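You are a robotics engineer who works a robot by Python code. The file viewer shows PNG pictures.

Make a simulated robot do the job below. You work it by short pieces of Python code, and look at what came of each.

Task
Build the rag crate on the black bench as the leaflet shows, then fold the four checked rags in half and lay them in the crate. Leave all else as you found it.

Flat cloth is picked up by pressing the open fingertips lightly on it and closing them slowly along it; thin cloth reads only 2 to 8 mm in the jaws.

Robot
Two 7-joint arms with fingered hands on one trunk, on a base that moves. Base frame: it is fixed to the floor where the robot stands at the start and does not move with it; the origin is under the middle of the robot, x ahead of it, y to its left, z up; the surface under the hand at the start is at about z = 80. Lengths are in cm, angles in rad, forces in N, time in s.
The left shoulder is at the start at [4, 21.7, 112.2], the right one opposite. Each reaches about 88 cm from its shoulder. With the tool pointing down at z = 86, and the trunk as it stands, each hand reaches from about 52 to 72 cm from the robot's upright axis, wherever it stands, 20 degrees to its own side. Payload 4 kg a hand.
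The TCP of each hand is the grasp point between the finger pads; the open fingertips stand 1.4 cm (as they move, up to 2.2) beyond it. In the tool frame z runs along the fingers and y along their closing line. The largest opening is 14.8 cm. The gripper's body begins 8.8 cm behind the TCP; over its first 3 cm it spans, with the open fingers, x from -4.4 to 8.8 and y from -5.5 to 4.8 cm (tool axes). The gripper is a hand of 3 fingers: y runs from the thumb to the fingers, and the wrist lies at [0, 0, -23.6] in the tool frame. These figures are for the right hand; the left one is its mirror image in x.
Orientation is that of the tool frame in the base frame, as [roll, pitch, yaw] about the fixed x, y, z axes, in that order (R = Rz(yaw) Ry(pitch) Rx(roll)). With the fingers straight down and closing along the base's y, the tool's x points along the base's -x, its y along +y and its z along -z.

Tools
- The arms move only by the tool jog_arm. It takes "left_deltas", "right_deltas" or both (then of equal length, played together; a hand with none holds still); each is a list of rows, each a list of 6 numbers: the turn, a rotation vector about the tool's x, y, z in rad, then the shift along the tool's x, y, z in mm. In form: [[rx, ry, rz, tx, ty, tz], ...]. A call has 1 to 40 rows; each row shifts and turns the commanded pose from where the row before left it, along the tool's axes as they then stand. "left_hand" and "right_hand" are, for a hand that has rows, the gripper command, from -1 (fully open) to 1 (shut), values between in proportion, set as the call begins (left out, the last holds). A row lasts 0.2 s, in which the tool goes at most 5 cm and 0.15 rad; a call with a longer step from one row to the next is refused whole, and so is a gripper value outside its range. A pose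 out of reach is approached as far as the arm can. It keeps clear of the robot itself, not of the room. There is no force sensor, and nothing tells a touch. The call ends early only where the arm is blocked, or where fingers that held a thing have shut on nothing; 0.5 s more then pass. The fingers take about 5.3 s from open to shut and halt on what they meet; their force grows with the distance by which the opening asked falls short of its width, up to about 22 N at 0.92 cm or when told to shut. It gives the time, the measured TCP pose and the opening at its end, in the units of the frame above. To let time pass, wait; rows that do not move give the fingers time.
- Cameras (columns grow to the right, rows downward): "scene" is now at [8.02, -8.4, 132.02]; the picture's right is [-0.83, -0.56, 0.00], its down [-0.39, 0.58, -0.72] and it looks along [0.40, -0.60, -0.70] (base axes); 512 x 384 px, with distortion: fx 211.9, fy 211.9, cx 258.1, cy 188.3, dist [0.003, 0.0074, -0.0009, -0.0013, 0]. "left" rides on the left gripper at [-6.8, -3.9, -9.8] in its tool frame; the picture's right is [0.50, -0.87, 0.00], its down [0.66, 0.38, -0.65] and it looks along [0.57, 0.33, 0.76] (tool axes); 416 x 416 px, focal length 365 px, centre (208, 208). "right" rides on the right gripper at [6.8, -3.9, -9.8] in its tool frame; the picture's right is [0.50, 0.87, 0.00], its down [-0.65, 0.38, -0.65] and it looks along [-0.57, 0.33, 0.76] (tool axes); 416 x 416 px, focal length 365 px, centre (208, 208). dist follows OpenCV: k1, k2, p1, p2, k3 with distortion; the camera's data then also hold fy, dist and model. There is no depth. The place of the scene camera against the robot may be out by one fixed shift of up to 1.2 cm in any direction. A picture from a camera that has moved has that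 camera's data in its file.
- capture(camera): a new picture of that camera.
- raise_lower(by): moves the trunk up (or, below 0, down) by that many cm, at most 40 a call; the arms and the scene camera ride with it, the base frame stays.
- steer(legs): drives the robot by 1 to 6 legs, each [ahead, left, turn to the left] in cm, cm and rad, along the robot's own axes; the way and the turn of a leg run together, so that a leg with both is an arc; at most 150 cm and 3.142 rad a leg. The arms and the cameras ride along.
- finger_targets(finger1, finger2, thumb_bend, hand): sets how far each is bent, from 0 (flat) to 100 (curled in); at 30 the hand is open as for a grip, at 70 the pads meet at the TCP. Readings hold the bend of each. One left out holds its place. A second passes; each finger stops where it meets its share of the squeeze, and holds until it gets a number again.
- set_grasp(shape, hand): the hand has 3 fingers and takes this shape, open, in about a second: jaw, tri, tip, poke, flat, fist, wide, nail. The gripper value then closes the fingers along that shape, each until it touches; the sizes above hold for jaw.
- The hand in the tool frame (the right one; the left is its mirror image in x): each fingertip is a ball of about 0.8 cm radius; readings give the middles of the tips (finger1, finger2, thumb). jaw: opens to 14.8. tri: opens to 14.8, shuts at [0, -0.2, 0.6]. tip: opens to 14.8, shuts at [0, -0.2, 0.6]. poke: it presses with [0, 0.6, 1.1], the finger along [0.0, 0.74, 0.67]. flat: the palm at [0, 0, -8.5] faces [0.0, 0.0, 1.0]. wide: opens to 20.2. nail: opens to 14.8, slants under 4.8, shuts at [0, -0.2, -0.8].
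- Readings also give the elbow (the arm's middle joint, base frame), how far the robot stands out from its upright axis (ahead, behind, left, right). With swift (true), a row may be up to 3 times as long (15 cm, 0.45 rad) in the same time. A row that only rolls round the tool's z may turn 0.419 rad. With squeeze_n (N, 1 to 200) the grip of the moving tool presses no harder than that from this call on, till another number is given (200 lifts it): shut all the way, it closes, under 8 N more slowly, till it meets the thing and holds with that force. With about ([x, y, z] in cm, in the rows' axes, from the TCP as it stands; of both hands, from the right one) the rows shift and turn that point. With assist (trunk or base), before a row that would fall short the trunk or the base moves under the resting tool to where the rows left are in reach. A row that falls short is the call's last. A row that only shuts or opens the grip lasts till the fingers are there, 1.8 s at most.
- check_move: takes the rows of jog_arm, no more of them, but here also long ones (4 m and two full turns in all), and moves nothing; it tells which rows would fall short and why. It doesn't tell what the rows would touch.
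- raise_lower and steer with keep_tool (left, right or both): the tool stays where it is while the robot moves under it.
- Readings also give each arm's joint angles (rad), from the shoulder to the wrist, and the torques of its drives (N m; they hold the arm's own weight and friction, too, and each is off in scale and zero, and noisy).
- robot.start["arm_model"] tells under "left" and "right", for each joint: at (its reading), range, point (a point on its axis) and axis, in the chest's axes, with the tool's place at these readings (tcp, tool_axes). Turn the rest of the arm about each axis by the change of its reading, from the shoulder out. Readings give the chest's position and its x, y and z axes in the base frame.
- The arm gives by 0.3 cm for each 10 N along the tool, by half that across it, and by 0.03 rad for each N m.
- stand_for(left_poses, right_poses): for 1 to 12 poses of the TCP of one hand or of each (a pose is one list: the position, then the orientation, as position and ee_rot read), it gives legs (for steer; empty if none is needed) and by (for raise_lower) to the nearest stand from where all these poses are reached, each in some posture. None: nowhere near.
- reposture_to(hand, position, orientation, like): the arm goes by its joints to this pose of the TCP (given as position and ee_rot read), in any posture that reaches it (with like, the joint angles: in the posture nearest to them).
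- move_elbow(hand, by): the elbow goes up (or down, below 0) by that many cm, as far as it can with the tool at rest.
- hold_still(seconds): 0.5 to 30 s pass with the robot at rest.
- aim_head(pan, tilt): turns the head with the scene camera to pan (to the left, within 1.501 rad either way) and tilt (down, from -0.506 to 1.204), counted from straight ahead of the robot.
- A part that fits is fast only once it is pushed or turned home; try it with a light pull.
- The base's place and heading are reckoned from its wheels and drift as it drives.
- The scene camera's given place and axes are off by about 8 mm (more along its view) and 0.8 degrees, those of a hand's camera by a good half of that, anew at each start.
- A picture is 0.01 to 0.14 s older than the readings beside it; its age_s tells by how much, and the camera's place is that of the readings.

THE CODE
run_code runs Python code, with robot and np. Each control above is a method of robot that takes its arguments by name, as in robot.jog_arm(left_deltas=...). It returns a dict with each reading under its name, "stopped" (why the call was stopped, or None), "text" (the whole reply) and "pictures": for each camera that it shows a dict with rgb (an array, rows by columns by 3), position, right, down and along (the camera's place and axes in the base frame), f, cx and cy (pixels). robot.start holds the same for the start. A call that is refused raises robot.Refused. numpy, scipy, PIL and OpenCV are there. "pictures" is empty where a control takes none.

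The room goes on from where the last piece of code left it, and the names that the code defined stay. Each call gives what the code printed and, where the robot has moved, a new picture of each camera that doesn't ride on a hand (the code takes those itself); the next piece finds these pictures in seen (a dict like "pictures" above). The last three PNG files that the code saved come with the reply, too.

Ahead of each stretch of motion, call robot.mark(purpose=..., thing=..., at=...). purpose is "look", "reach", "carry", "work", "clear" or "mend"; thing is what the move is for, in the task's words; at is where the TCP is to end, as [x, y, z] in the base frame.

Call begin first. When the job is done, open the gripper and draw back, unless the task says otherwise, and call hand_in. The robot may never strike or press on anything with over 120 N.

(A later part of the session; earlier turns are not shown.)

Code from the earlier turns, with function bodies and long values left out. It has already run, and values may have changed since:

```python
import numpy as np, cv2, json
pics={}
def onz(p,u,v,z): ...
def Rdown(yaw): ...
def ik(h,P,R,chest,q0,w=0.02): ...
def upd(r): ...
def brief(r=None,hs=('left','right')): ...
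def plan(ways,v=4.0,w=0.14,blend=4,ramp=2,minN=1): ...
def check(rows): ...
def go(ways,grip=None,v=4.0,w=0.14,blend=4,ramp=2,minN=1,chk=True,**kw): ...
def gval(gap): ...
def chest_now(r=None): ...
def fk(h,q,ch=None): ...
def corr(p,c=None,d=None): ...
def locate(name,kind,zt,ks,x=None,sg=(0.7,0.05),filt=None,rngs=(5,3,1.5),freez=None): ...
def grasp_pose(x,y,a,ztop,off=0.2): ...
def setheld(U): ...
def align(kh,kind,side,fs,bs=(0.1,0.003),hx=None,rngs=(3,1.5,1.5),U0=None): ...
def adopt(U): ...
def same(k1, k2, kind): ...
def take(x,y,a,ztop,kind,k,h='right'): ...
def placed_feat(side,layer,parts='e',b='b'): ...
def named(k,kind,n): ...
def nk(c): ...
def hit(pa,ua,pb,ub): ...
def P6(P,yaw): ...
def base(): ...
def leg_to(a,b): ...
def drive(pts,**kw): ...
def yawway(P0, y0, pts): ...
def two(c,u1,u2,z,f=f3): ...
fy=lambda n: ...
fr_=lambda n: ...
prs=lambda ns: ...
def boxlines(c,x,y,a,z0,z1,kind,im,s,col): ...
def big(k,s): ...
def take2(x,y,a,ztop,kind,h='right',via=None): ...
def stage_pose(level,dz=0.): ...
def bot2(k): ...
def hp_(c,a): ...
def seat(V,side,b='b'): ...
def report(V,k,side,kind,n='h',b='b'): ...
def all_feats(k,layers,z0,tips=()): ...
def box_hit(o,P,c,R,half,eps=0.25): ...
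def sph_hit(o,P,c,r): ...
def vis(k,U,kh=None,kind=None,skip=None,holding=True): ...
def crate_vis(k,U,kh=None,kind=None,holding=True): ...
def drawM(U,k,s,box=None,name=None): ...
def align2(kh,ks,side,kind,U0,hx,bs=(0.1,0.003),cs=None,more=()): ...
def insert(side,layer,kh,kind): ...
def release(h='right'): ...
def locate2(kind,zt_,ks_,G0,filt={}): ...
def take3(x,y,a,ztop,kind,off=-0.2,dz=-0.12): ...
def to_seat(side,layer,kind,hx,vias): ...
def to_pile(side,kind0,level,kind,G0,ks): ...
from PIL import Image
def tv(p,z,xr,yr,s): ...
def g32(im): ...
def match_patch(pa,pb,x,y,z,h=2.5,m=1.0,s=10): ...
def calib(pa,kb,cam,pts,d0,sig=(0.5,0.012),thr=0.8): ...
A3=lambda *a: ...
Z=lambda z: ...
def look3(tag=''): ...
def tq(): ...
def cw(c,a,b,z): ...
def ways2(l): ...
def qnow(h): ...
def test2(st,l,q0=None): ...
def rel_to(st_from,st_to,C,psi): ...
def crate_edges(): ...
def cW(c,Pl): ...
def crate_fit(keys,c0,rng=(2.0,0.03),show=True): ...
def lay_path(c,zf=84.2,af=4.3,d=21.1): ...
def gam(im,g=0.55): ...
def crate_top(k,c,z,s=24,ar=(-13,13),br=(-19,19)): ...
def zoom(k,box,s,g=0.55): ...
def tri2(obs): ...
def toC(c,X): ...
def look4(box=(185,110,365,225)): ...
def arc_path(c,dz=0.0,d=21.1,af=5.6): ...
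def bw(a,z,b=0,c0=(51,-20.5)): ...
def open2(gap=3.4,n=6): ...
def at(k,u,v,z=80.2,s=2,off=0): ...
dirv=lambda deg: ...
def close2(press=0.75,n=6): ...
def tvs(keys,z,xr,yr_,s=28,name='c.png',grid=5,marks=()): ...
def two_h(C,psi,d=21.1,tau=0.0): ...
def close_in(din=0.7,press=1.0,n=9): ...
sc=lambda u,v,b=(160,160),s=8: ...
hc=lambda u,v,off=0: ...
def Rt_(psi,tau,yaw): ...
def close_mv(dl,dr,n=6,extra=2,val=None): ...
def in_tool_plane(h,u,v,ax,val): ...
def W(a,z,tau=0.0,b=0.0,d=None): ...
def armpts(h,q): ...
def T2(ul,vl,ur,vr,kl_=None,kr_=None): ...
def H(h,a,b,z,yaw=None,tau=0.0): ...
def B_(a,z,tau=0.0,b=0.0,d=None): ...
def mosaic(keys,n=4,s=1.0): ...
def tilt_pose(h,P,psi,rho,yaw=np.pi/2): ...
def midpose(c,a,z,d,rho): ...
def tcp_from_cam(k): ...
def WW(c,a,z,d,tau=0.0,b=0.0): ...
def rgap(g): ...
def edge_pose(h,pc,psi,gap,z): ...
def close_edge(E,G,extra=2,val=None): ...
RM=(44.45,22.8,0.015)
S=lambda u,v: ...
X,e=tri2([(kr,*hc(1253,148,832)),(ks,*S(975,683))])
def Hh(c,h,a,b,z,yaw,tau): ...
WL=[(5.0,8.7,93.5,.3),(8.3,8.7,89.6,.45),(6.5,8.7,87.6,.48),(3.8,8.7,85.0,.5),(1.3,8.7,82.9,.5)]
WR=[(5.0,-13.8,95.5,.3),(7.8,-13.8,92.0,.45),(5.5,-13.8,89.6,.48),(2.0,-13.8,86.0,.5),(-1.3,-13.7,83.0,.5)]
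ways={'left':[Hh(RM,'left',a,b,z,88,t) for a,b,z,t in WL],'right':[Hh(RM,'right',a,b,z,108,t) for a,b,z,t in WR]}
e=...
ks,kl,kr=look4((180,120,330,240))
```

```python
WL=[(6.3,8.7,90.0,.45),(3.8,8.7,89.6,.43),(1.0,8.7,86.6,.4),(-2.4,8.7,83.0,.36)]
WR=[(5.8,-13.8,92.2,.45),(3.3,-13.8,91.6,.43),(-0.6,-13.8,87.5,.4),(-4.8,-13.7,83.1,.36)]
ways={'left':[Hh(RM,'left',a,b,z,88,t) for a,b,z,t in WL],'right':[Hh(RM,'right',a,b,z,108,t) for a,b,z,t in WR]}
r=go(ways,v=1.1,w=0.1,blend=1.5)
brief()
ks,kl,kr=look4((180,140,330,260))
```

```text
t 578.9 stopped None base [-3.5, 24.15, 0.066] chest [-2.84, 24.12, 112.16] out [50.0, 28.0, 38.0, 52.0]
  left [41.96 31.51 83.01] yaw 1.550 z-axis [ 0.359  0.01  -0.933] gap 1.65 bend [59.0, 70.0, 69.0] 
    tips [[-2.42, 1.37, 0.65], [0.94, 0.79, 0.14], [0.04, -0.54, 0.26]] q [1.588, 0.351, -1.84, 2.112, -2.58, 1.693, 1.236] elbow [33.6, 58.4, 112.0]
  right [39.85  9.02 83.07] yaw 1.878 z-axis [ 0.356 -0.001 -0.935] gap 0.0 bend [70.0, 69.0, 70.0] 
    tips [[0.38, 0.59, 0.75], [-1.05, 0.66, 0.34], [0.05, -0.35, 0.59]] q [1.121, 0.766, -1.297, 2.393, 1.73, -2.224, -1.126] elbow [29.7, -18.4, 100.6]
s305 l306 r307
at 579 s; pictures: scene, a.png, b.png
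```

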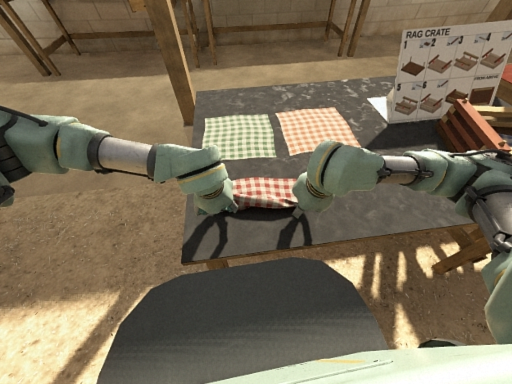

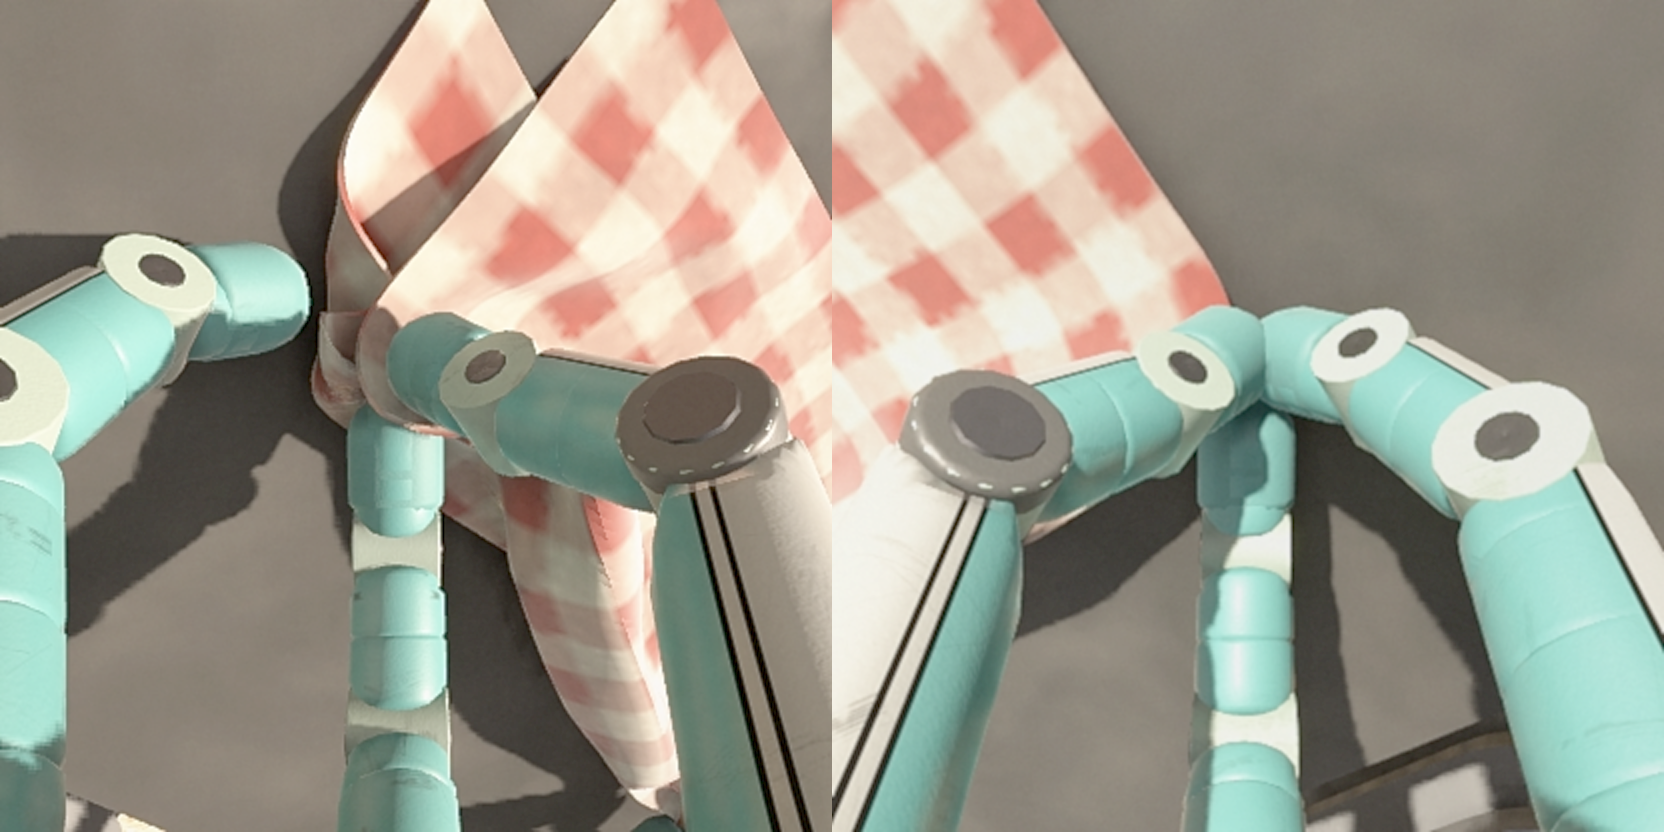

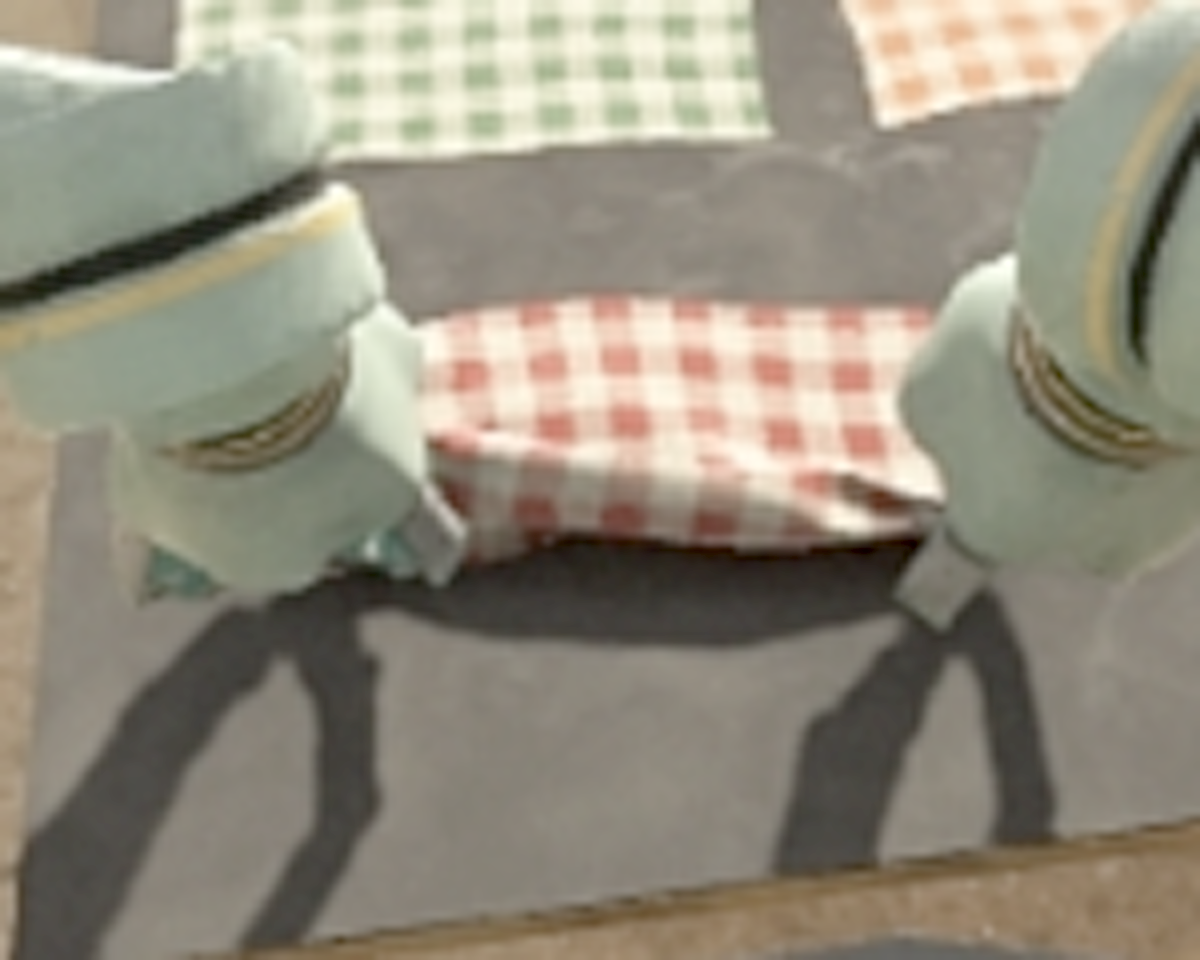

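```python
robot.mark(purpose='clear',thing='red checked rag',at=list(map(float,cw(RM,-3,-1.5,89))))
r=upd(robot.jog_arm(left_deltas=[[0]*6]*4,right_deltas=[[0]*6]*4,left_hand=gval(3.4),right_hand=gval(3.4)))
r=go({'left':[Hh(RM,'left',-3.4,8.7,85.5,88,.3),Hh(RM,'left',-3,8.5,90,90,0)],'right':[Hh(RM,'right',-5.3,-13.7,85.5,106,.3),Hh(RM,'right',-4,-11.5,90,90,0)]},v=1.6,w=0.1,blend=1.5)
brief()
ks,kl,kr=look4((180,140,330,260))
tvs([ks,kl,kr],80.5,(33,58),(4,39),s=16)
```

```text
t 582.5 stopped None base [-3.51, 24.15, 0.066] chest [-2.78, 24.15, 112.15] out [52.0, 28.0, 37.0, 49.0]
  left [41.34 31.27 90.03] yaw 1.585 z-axis [-0.002 -0.004 -1.   ] gap 3.43 bend [61.0, 61.0, 60.0] 
    tips [[-2.23, 1.18, 0.6], [2.29, 1.3, 0.59], [0.01, -2.5, 0.62]] q [1.686, 0.349, -1.669, 1.841, -2.042, 1.787, 0.869] elbow [33.4, 58.3, 116.0]
  right [40.63 11.34 89.99] yaw 1.587 z-axis [-0.006 -0.002 -1.   ] gap 3.5 bend [61.0, 61.0, 60.0] 
    tips [[2.06, 1.37, 0.67], [-2.24, 1.31, 0.57], [-0.03, -2.55, 0.51]] q [1.461, 0.675, -1.367, 2.061, 2.304, -2.15, -0.963] elbow [33.9, -15.5, 109.5]
s308 l309 r310
at 582 s; pictures: scene, a.png, b.png, c.png
```

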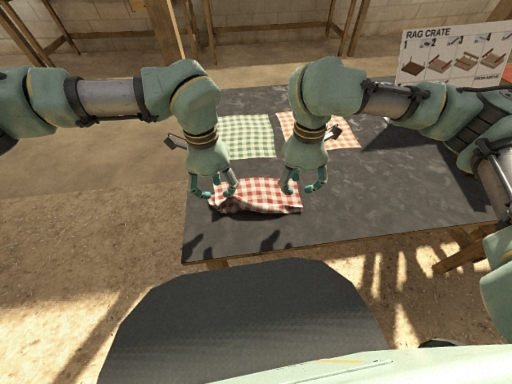

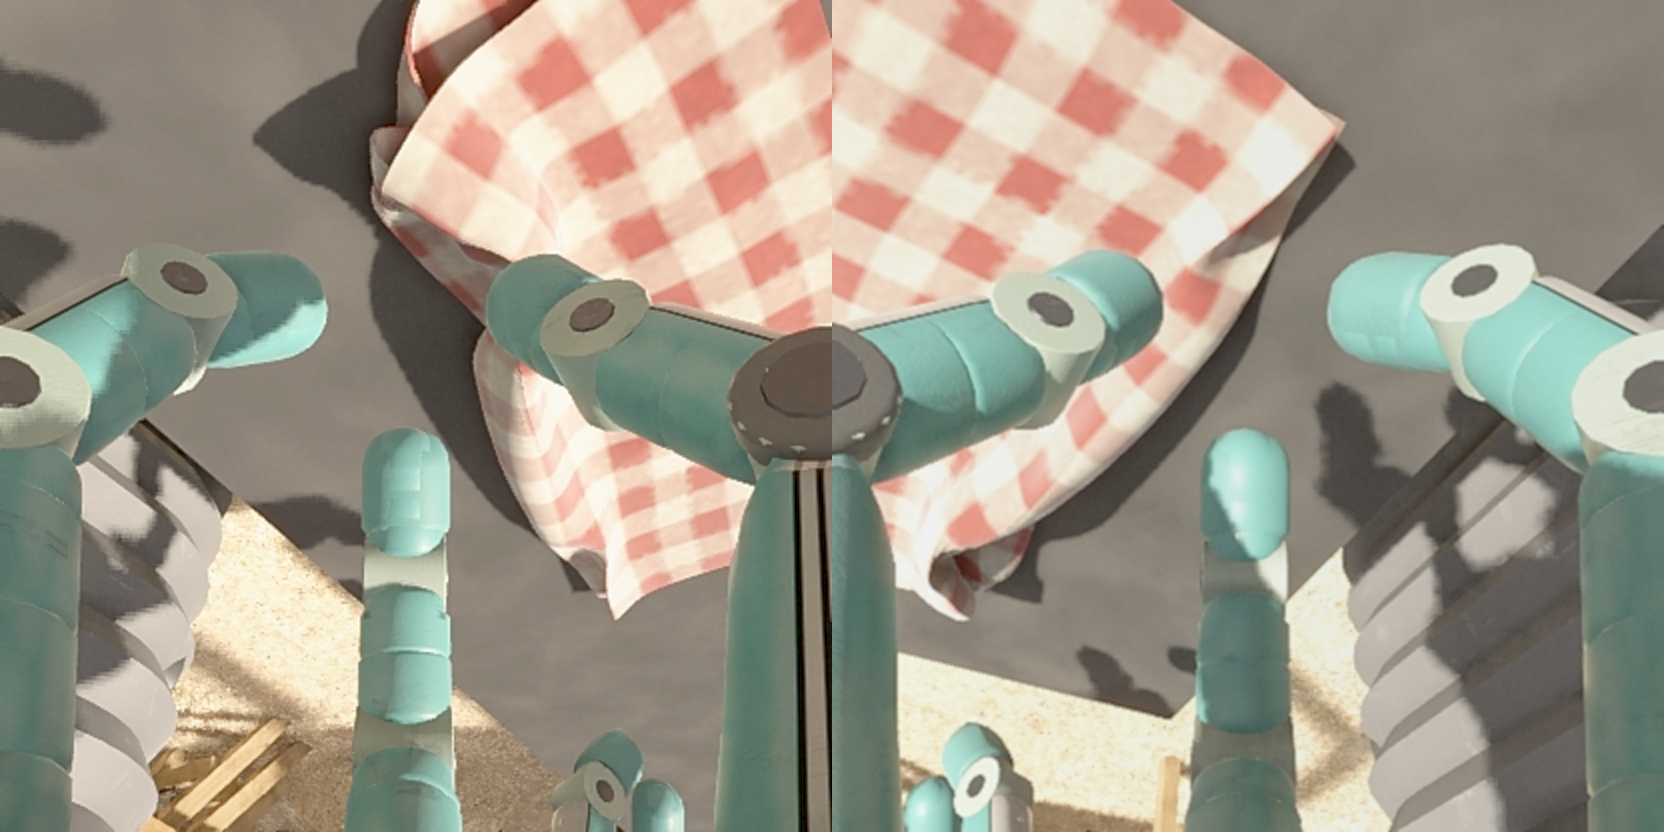

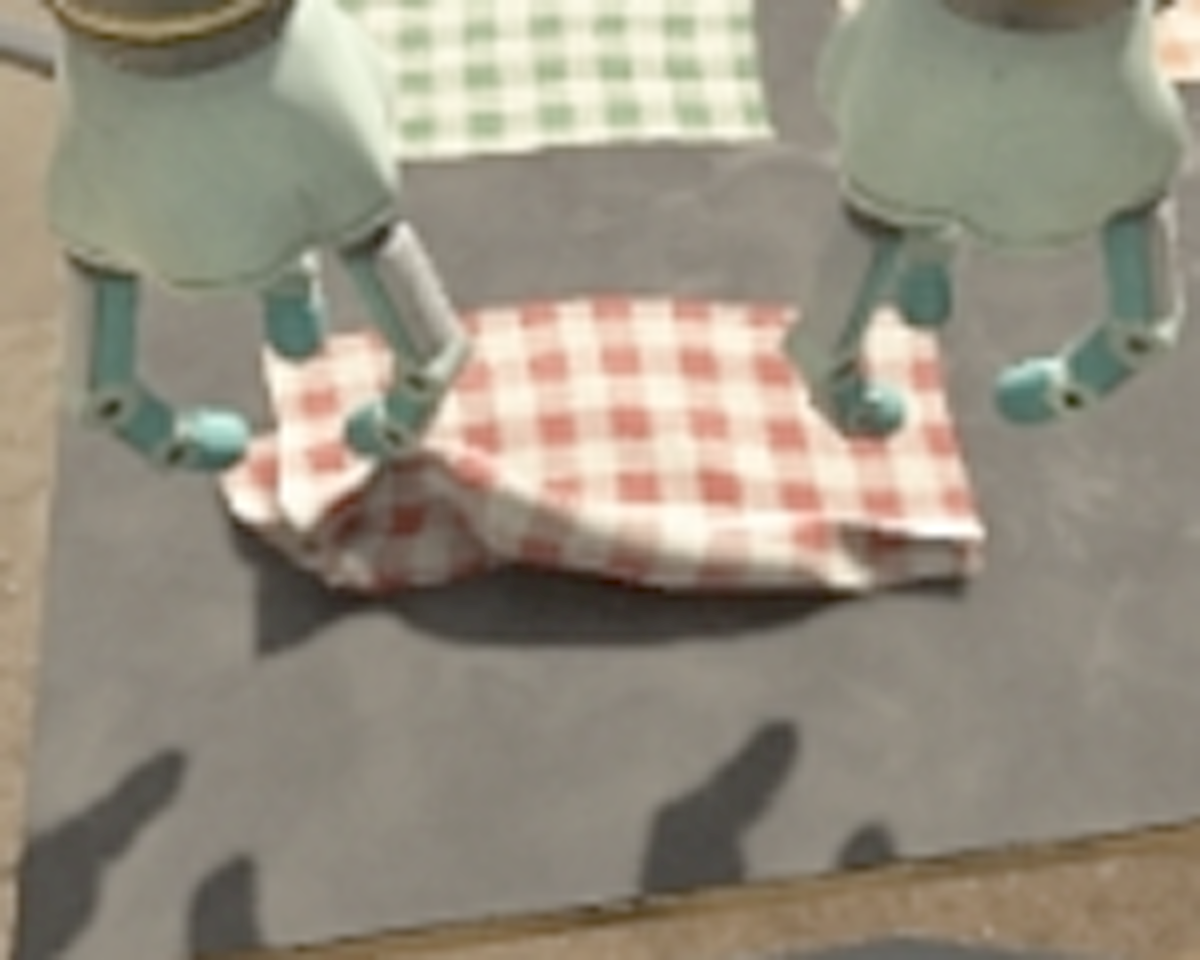

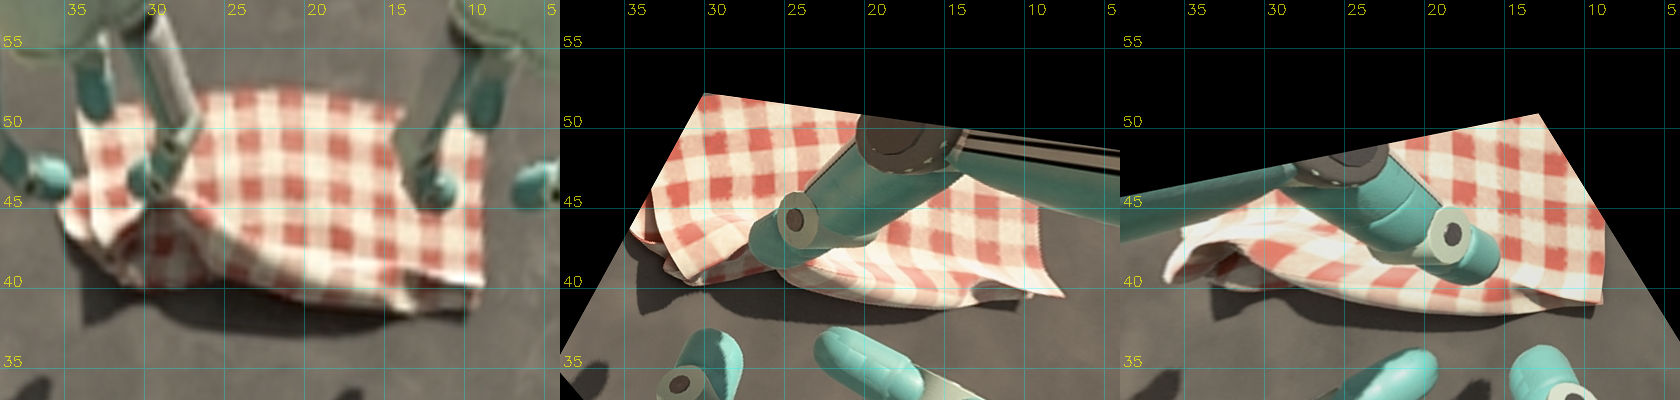

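```python
S=lambda u,v: sc(u,v,(180,140),8)
for nm,o in [('Lend l+r',[(kl,*hc(385,195)),(kr,*hc(965,618,832))]),('Lend l+s',[(kl,*hc(385,195)),(ks,*S(305,535))]),('peak r+s',[(kr,*hc(932,562,832)),(ks,*S(410,455))]),
  ('Rend l+r',[(kl,*hc(615,618)),(kr,*hc(1343,122,832))]),('Rend r+s',[(kr,*hc(1343,122,832)),(ks,*S(983,530))]),('Rlow',[(kl,*hc(600,592)),(ks,*S(975,580))])]:
    X,e=tri2(o); print(nm,X.round(1),round(e,2))
Image.fromarray(np.hstack([zoom(kl,(150,0,330,300),3,0.9),zoom(kr,(10,180,190,330),6,0.9)])).save('a.png')
Image.fromarray(zoom(ks,(200,180,310,225),14,0.7)).save('b.png')
for k,u,v in [('l306',455,-40),('l306',667,-60)]: print(at(k,u,v,80.5).round(1))
```

```text
Lend l+r [41.1 31.9 83. ] 0.12
Lend l+s [41.1 31.9 82.5] 0.16
peak r+s [43.2 28.3 83.5] 0.03
Rend l+r [39.5  8.7 81.2] 0.21
Rend r+s [39.5  8.8 81.6] 0.28
Rlow [39.2  9.  79.7] 0.26
[47.1 36.1 80.5]
[50.6 34.2 80.5]
at 582 s; pictures: a.png, b.png
```

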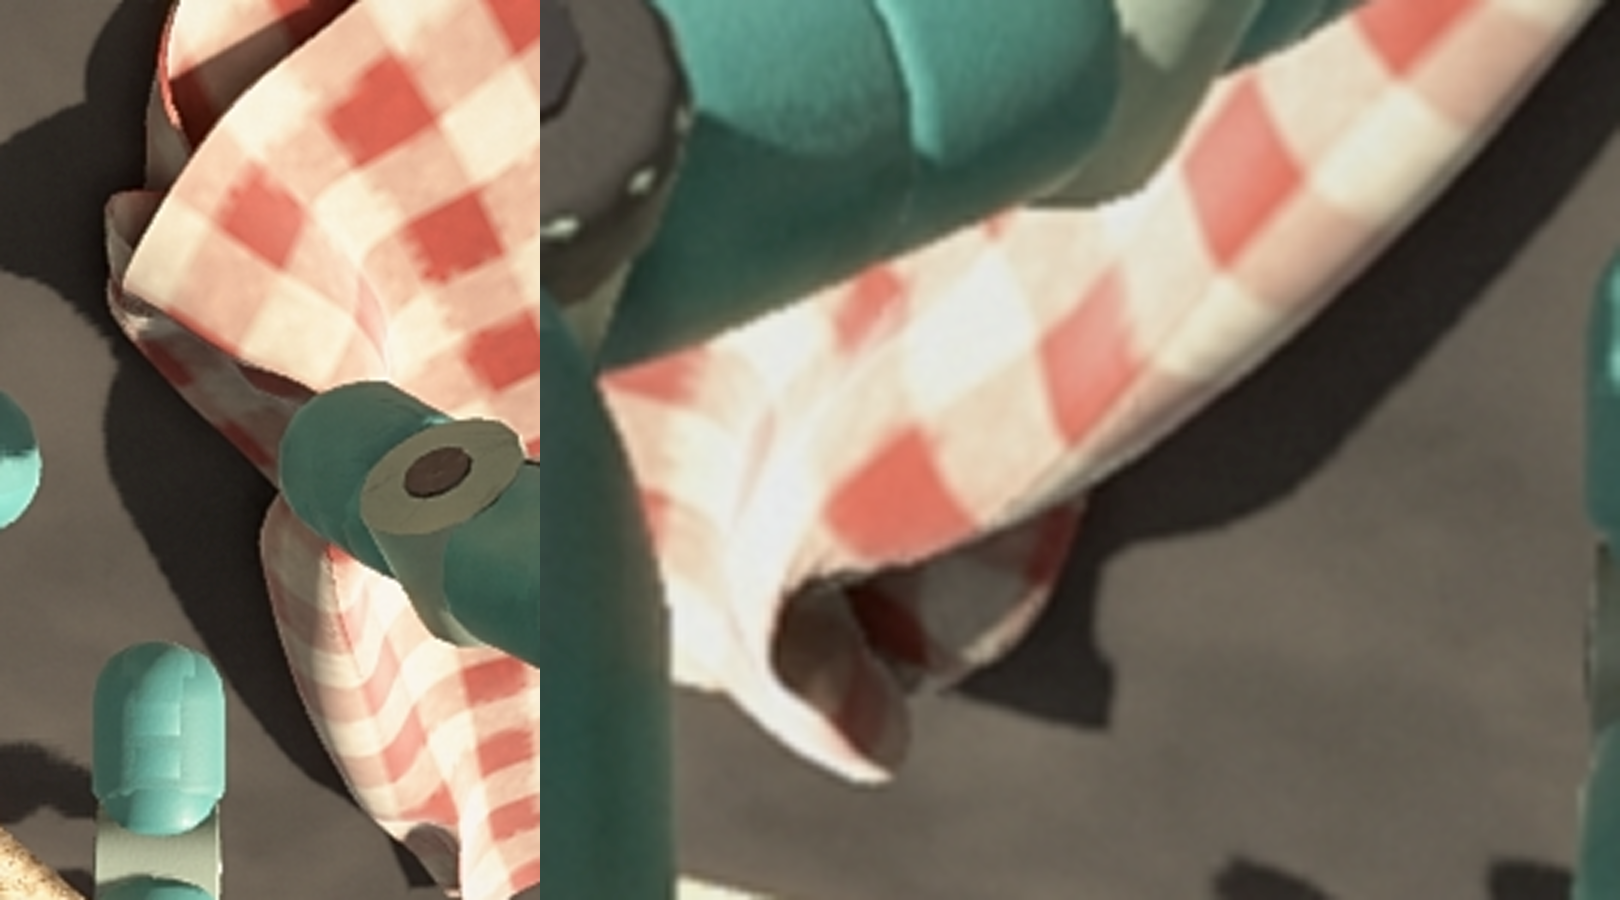

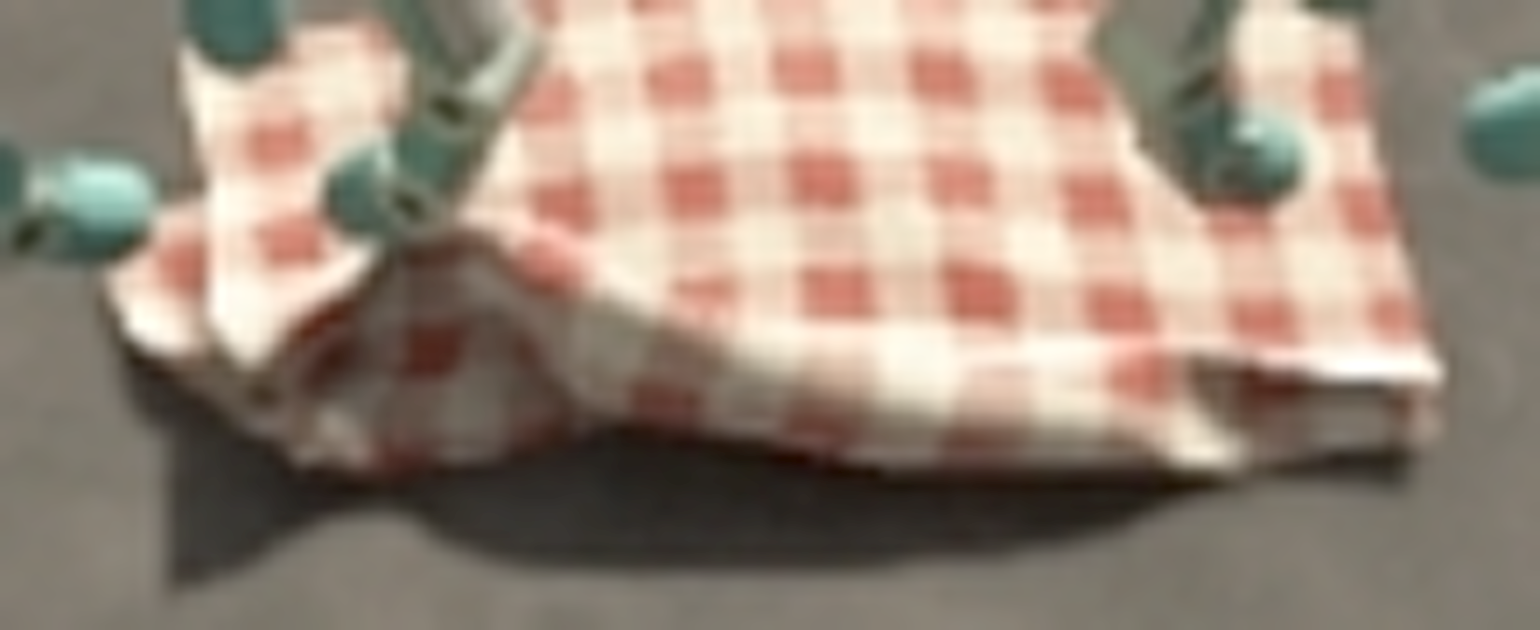

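```python
robot.mark(purpose='mend',thing='red checked rag',at=[49.5,21.5,81.5])
ways={'left':[(A3(49.4,32.9,87),Rdown(np.radians(15)))],'right':[(A3(49.3,10.2,87),Rdown(np.radians(165)))]}
r=go(ways,grip={'left':gval(3.7),'right':gval(3.7)},v=2.0,w=0.15)
brief()
ks,kl,kr=look4((180,140,330,260))
tvs([kl,kr],80.5,(38,57),(4,39),s=23)
```

```text
t 585.2 stopped None base [-3.51, 24.15, 0.066] chest [-2.75, 24.14, 112.14] out [64.0, 28.0, 36.0, 47.0]
  left [49.42 32.94 86.98] yaw 0.264 z-axis [-0.006  0.005 -1.   ] gap 3.64 bend [60.0, 60.0, 60.0] 
    tips [[-2.29, 1.34, 0.62], [2.29, 1.34, 0.52], [-0.03, -2.64, 0.62]] q [1.721, 0.276, -1.859, 1.492, -1.881, 1.606, -0.679] elbow [34.1, 55.8, 116.8]
  right [49.34 10.2  87.04] yaw 2.880 z-axis [ 0.005  0.002 -1.   ] gap 3.78 bend [60.0, 60.0, 60.0] 
    tips [[2.32, 1.42, 0.62], [-2.31, 1.31, 0.57], [-0.01, -2.66, 0.45]] q [1.225, 0.567, -1.077, 1.717, 2.239, -2.433, -2.412] elbow [34.2, -12.3, 102.7]
s311 l312 r313
at 585 s; pictures: scene, a.png, b.png, c.png
```

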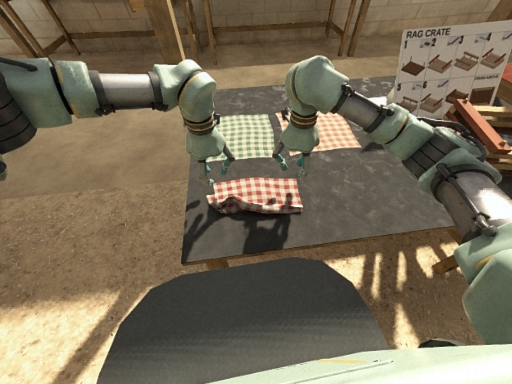

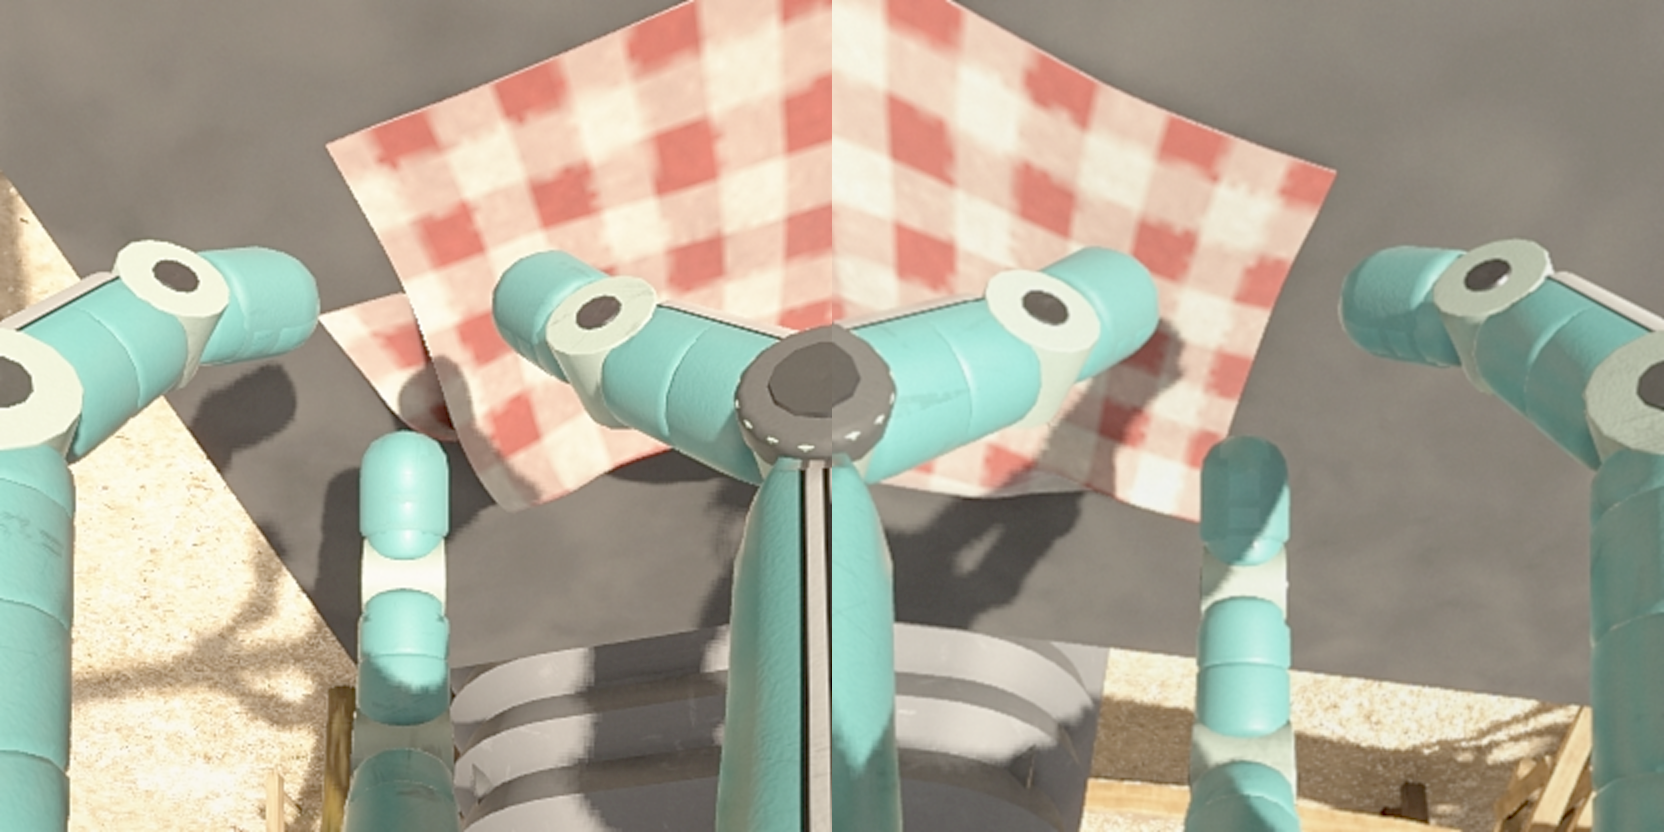

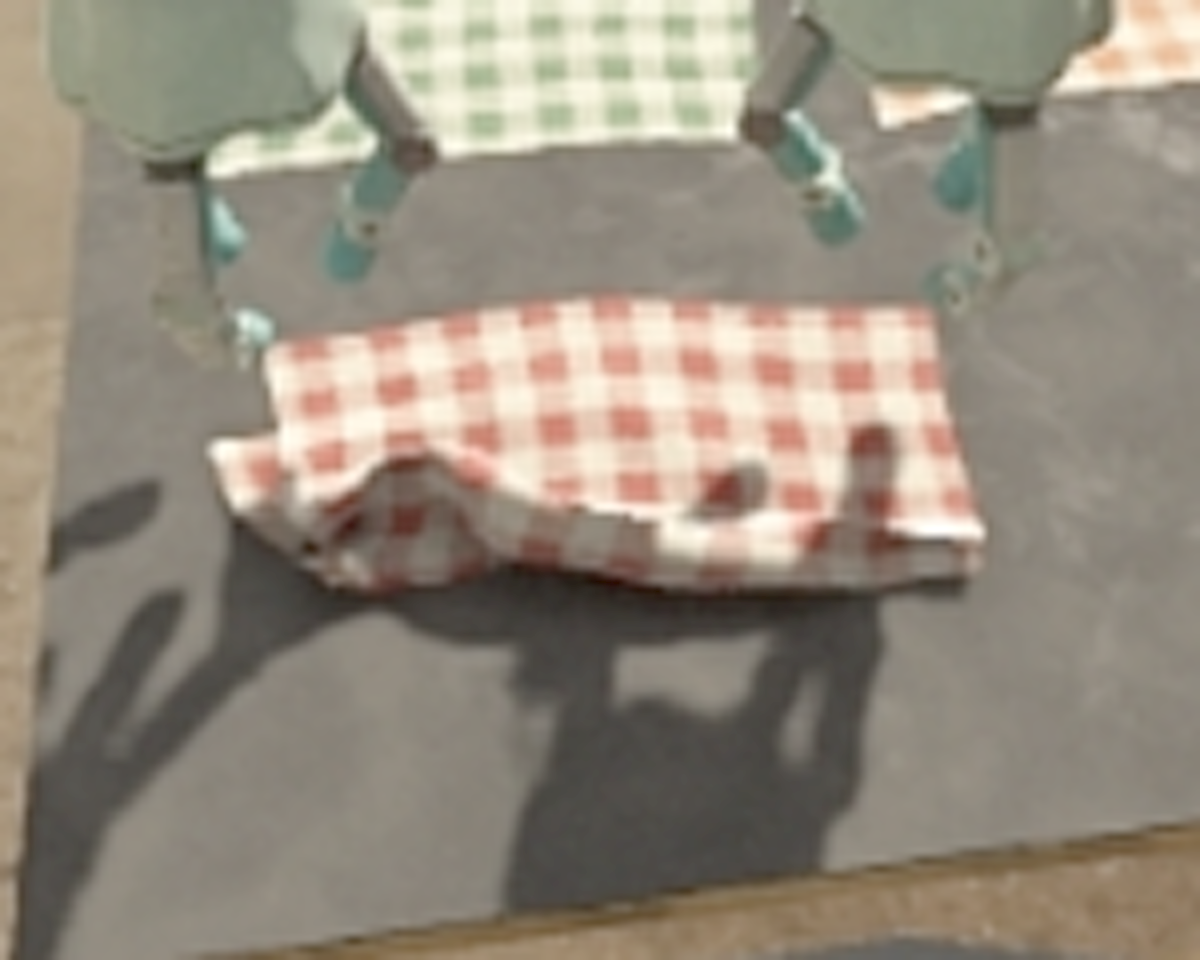

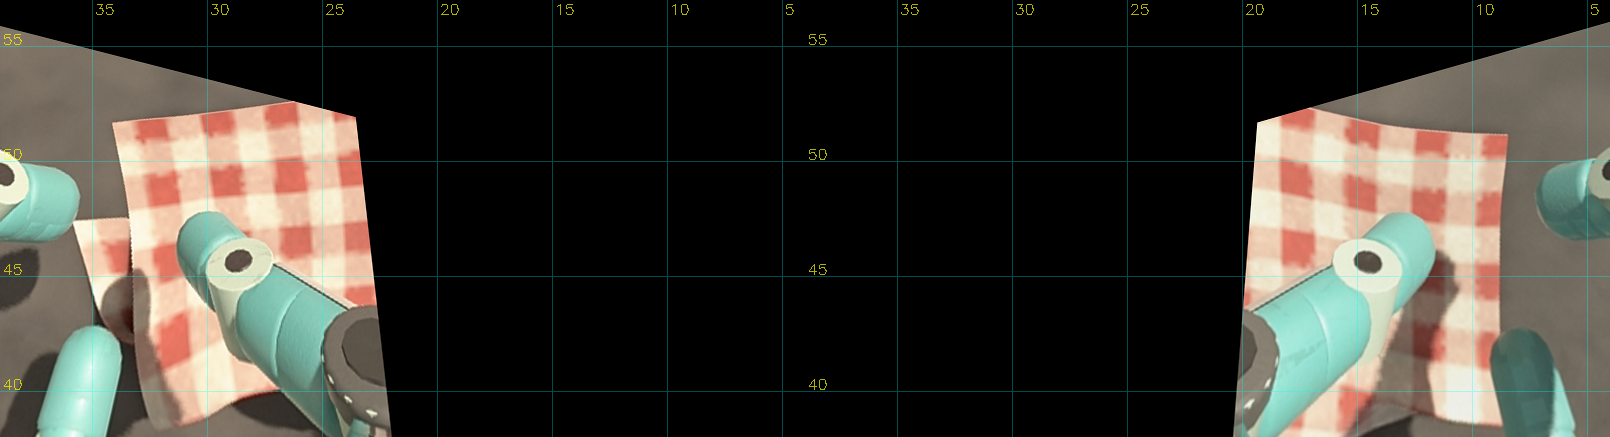

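```python
def corner_pose(h,C,E1,E2,gap,z,ins=0.75):
    # C corner, E1 point on the hem (thumb), E2 point on the side edge (finger); third finger beyond the corner
    C,E1,E2=[np.array(x,float)[:2] for x in (C,E1,E2)]
    u=(E1-C)/np.linalg.norm(E1-C); v=(E2-C)/np.linalg.norm(E2-C); r_=rgap(gap); s=r_*np.sqrt(3)
    ang=np.arccos(u@v); bis=(u+v)/np.linalg.norm(u+v)
    mid=C+bis*(ins/np.sin(ang/2)+s/2/np.tan(ang/2)); T=mid-bis*0.5*r_
    w=(u-v)/np.linalg.norm(u-v); th=mid+w*s/2-T
    yaw=np.arctan2(th[1],th[0])+np.pi/2
    print(h,'TCP',T.round(2),'yaw',round(np.degrees(yaw)),'thumb',(mid+w*s/2).round(1),'finger',(mid-w*s/2).round(1))
    return (A3(T[0],T[1],z),Rdown(yaw))
CP={'left':corner_pose('left',at(kl,327,145),at(kl,490,82),at(kl,402,285,80.5),3.7,81.5),
    'right':corner_pose('right',at(kr,1336,171,off=832),at(kr,1165,118,off=832),at(kr,1275,305,80.3,off=832),3.7,81.5)}
robot.mark(purpose='reach',thing='red checked rag',at=[50,21.3,81.5])
r=go({h:[(CP[h][0]+Z(2),CP[h][1]),CP[h]] for h in CP},v=1.4,blend=1.2)
brief()
kl0,kr0=nk('left'),nk('right')
Image.fromarray(np.hstack([zoom(k,(0,0,416,416),2,0.8) for k in (kl0,kr0)])).save('c.png')
for h in CP:
    r=upd(robot.finger_targets(finger2=72,thumb_bend=72,hand=h)); print(r['stopped'])
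brief()
ks,kl,kr=look4((180,140,330,260))
```

```text
left TCP [50.22 32.35] yaw 24 thumb [51.3 30. ] finger [47.6 32.6]
right TCP [49.6  10.02] yaw 162 thumb [50.4 12.5] finger [47.   9.5]
t 587.2 stopped None base [-3.51, 24.15, 0.066] chest [-2.86, 24.13, 112.15] out [65.0, 28.0, 35.0, 46.0]
  left [50.19 32.34 81.7 ] yaw 0.418 z-axis [ 0.001 -0.001 -1.   ] gap 3.67 bend [60.0, 60.0, 60.0] 
    tips [[-2.29, 1.34, 0.62], [2.29, 1.34, 0.52], [-0.03, -2.64, 0.62]] q [1.614, 0.246, -1.869, 1.426, -1.937, 1.536, -0.513] elbow [34.7, 54.7, 112.9]
  right [49.59 10.01 81.62] yaw 2.830 z-axis [-0.001  0.004 -1.   ] gap 3.81 bend [60.0, 60.0, 60.0] 
    tips [[2.32, 1.42, 0.62], [-2.31, 1.31, 0.57], [-0.01, -2.66, 0.45]] q [1.084, 0.543, -1.019, 1.676, 2.065, -2.381, -2.477] elbow [32.9, -11.6, 98.4]
None
None
t 590.0 stopped None base [-3.51, 24.15, 0.066] chest [-2.98, 24.13, 112.14] out [64.0, 28.0, 35.0, 46.0]
  left [50.09 32.33 81.64] yaw 0.418 z-axis [ 0.001 -0.001 -1.   ] gap 1.4 bend [60.0, 69.0, 71.0] 
    tips [[-2.29, 1.34, 0.62], [0.91, 0.46, 0.58], [-0.04, -0.5, 0.41]] q [1.613, 0.246, -1.869, 1.424, -1.937, 1.534, -0.513] elbow [34.7, 54.7, 112.8]
  right [49.43 10.03 81.78] yaw 2.829 z-axis [-0.008  0.004 -1.   ] gap 1.47 bend [60.0, 63.0, 72.0] 
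    tips [[2.32, 1.42, 0.62], [-1.67, 0.89, 0.78], [0.03, -0.47, 0.42]] q [1.091, 0.541, -1.025, 1.669, 2.079, -2.382, -2.475] elbow [33.0, -11.6, 98.5]
s316 l317 r318
at 590 s; pictures: scene, c.png, a.png, b.png
```

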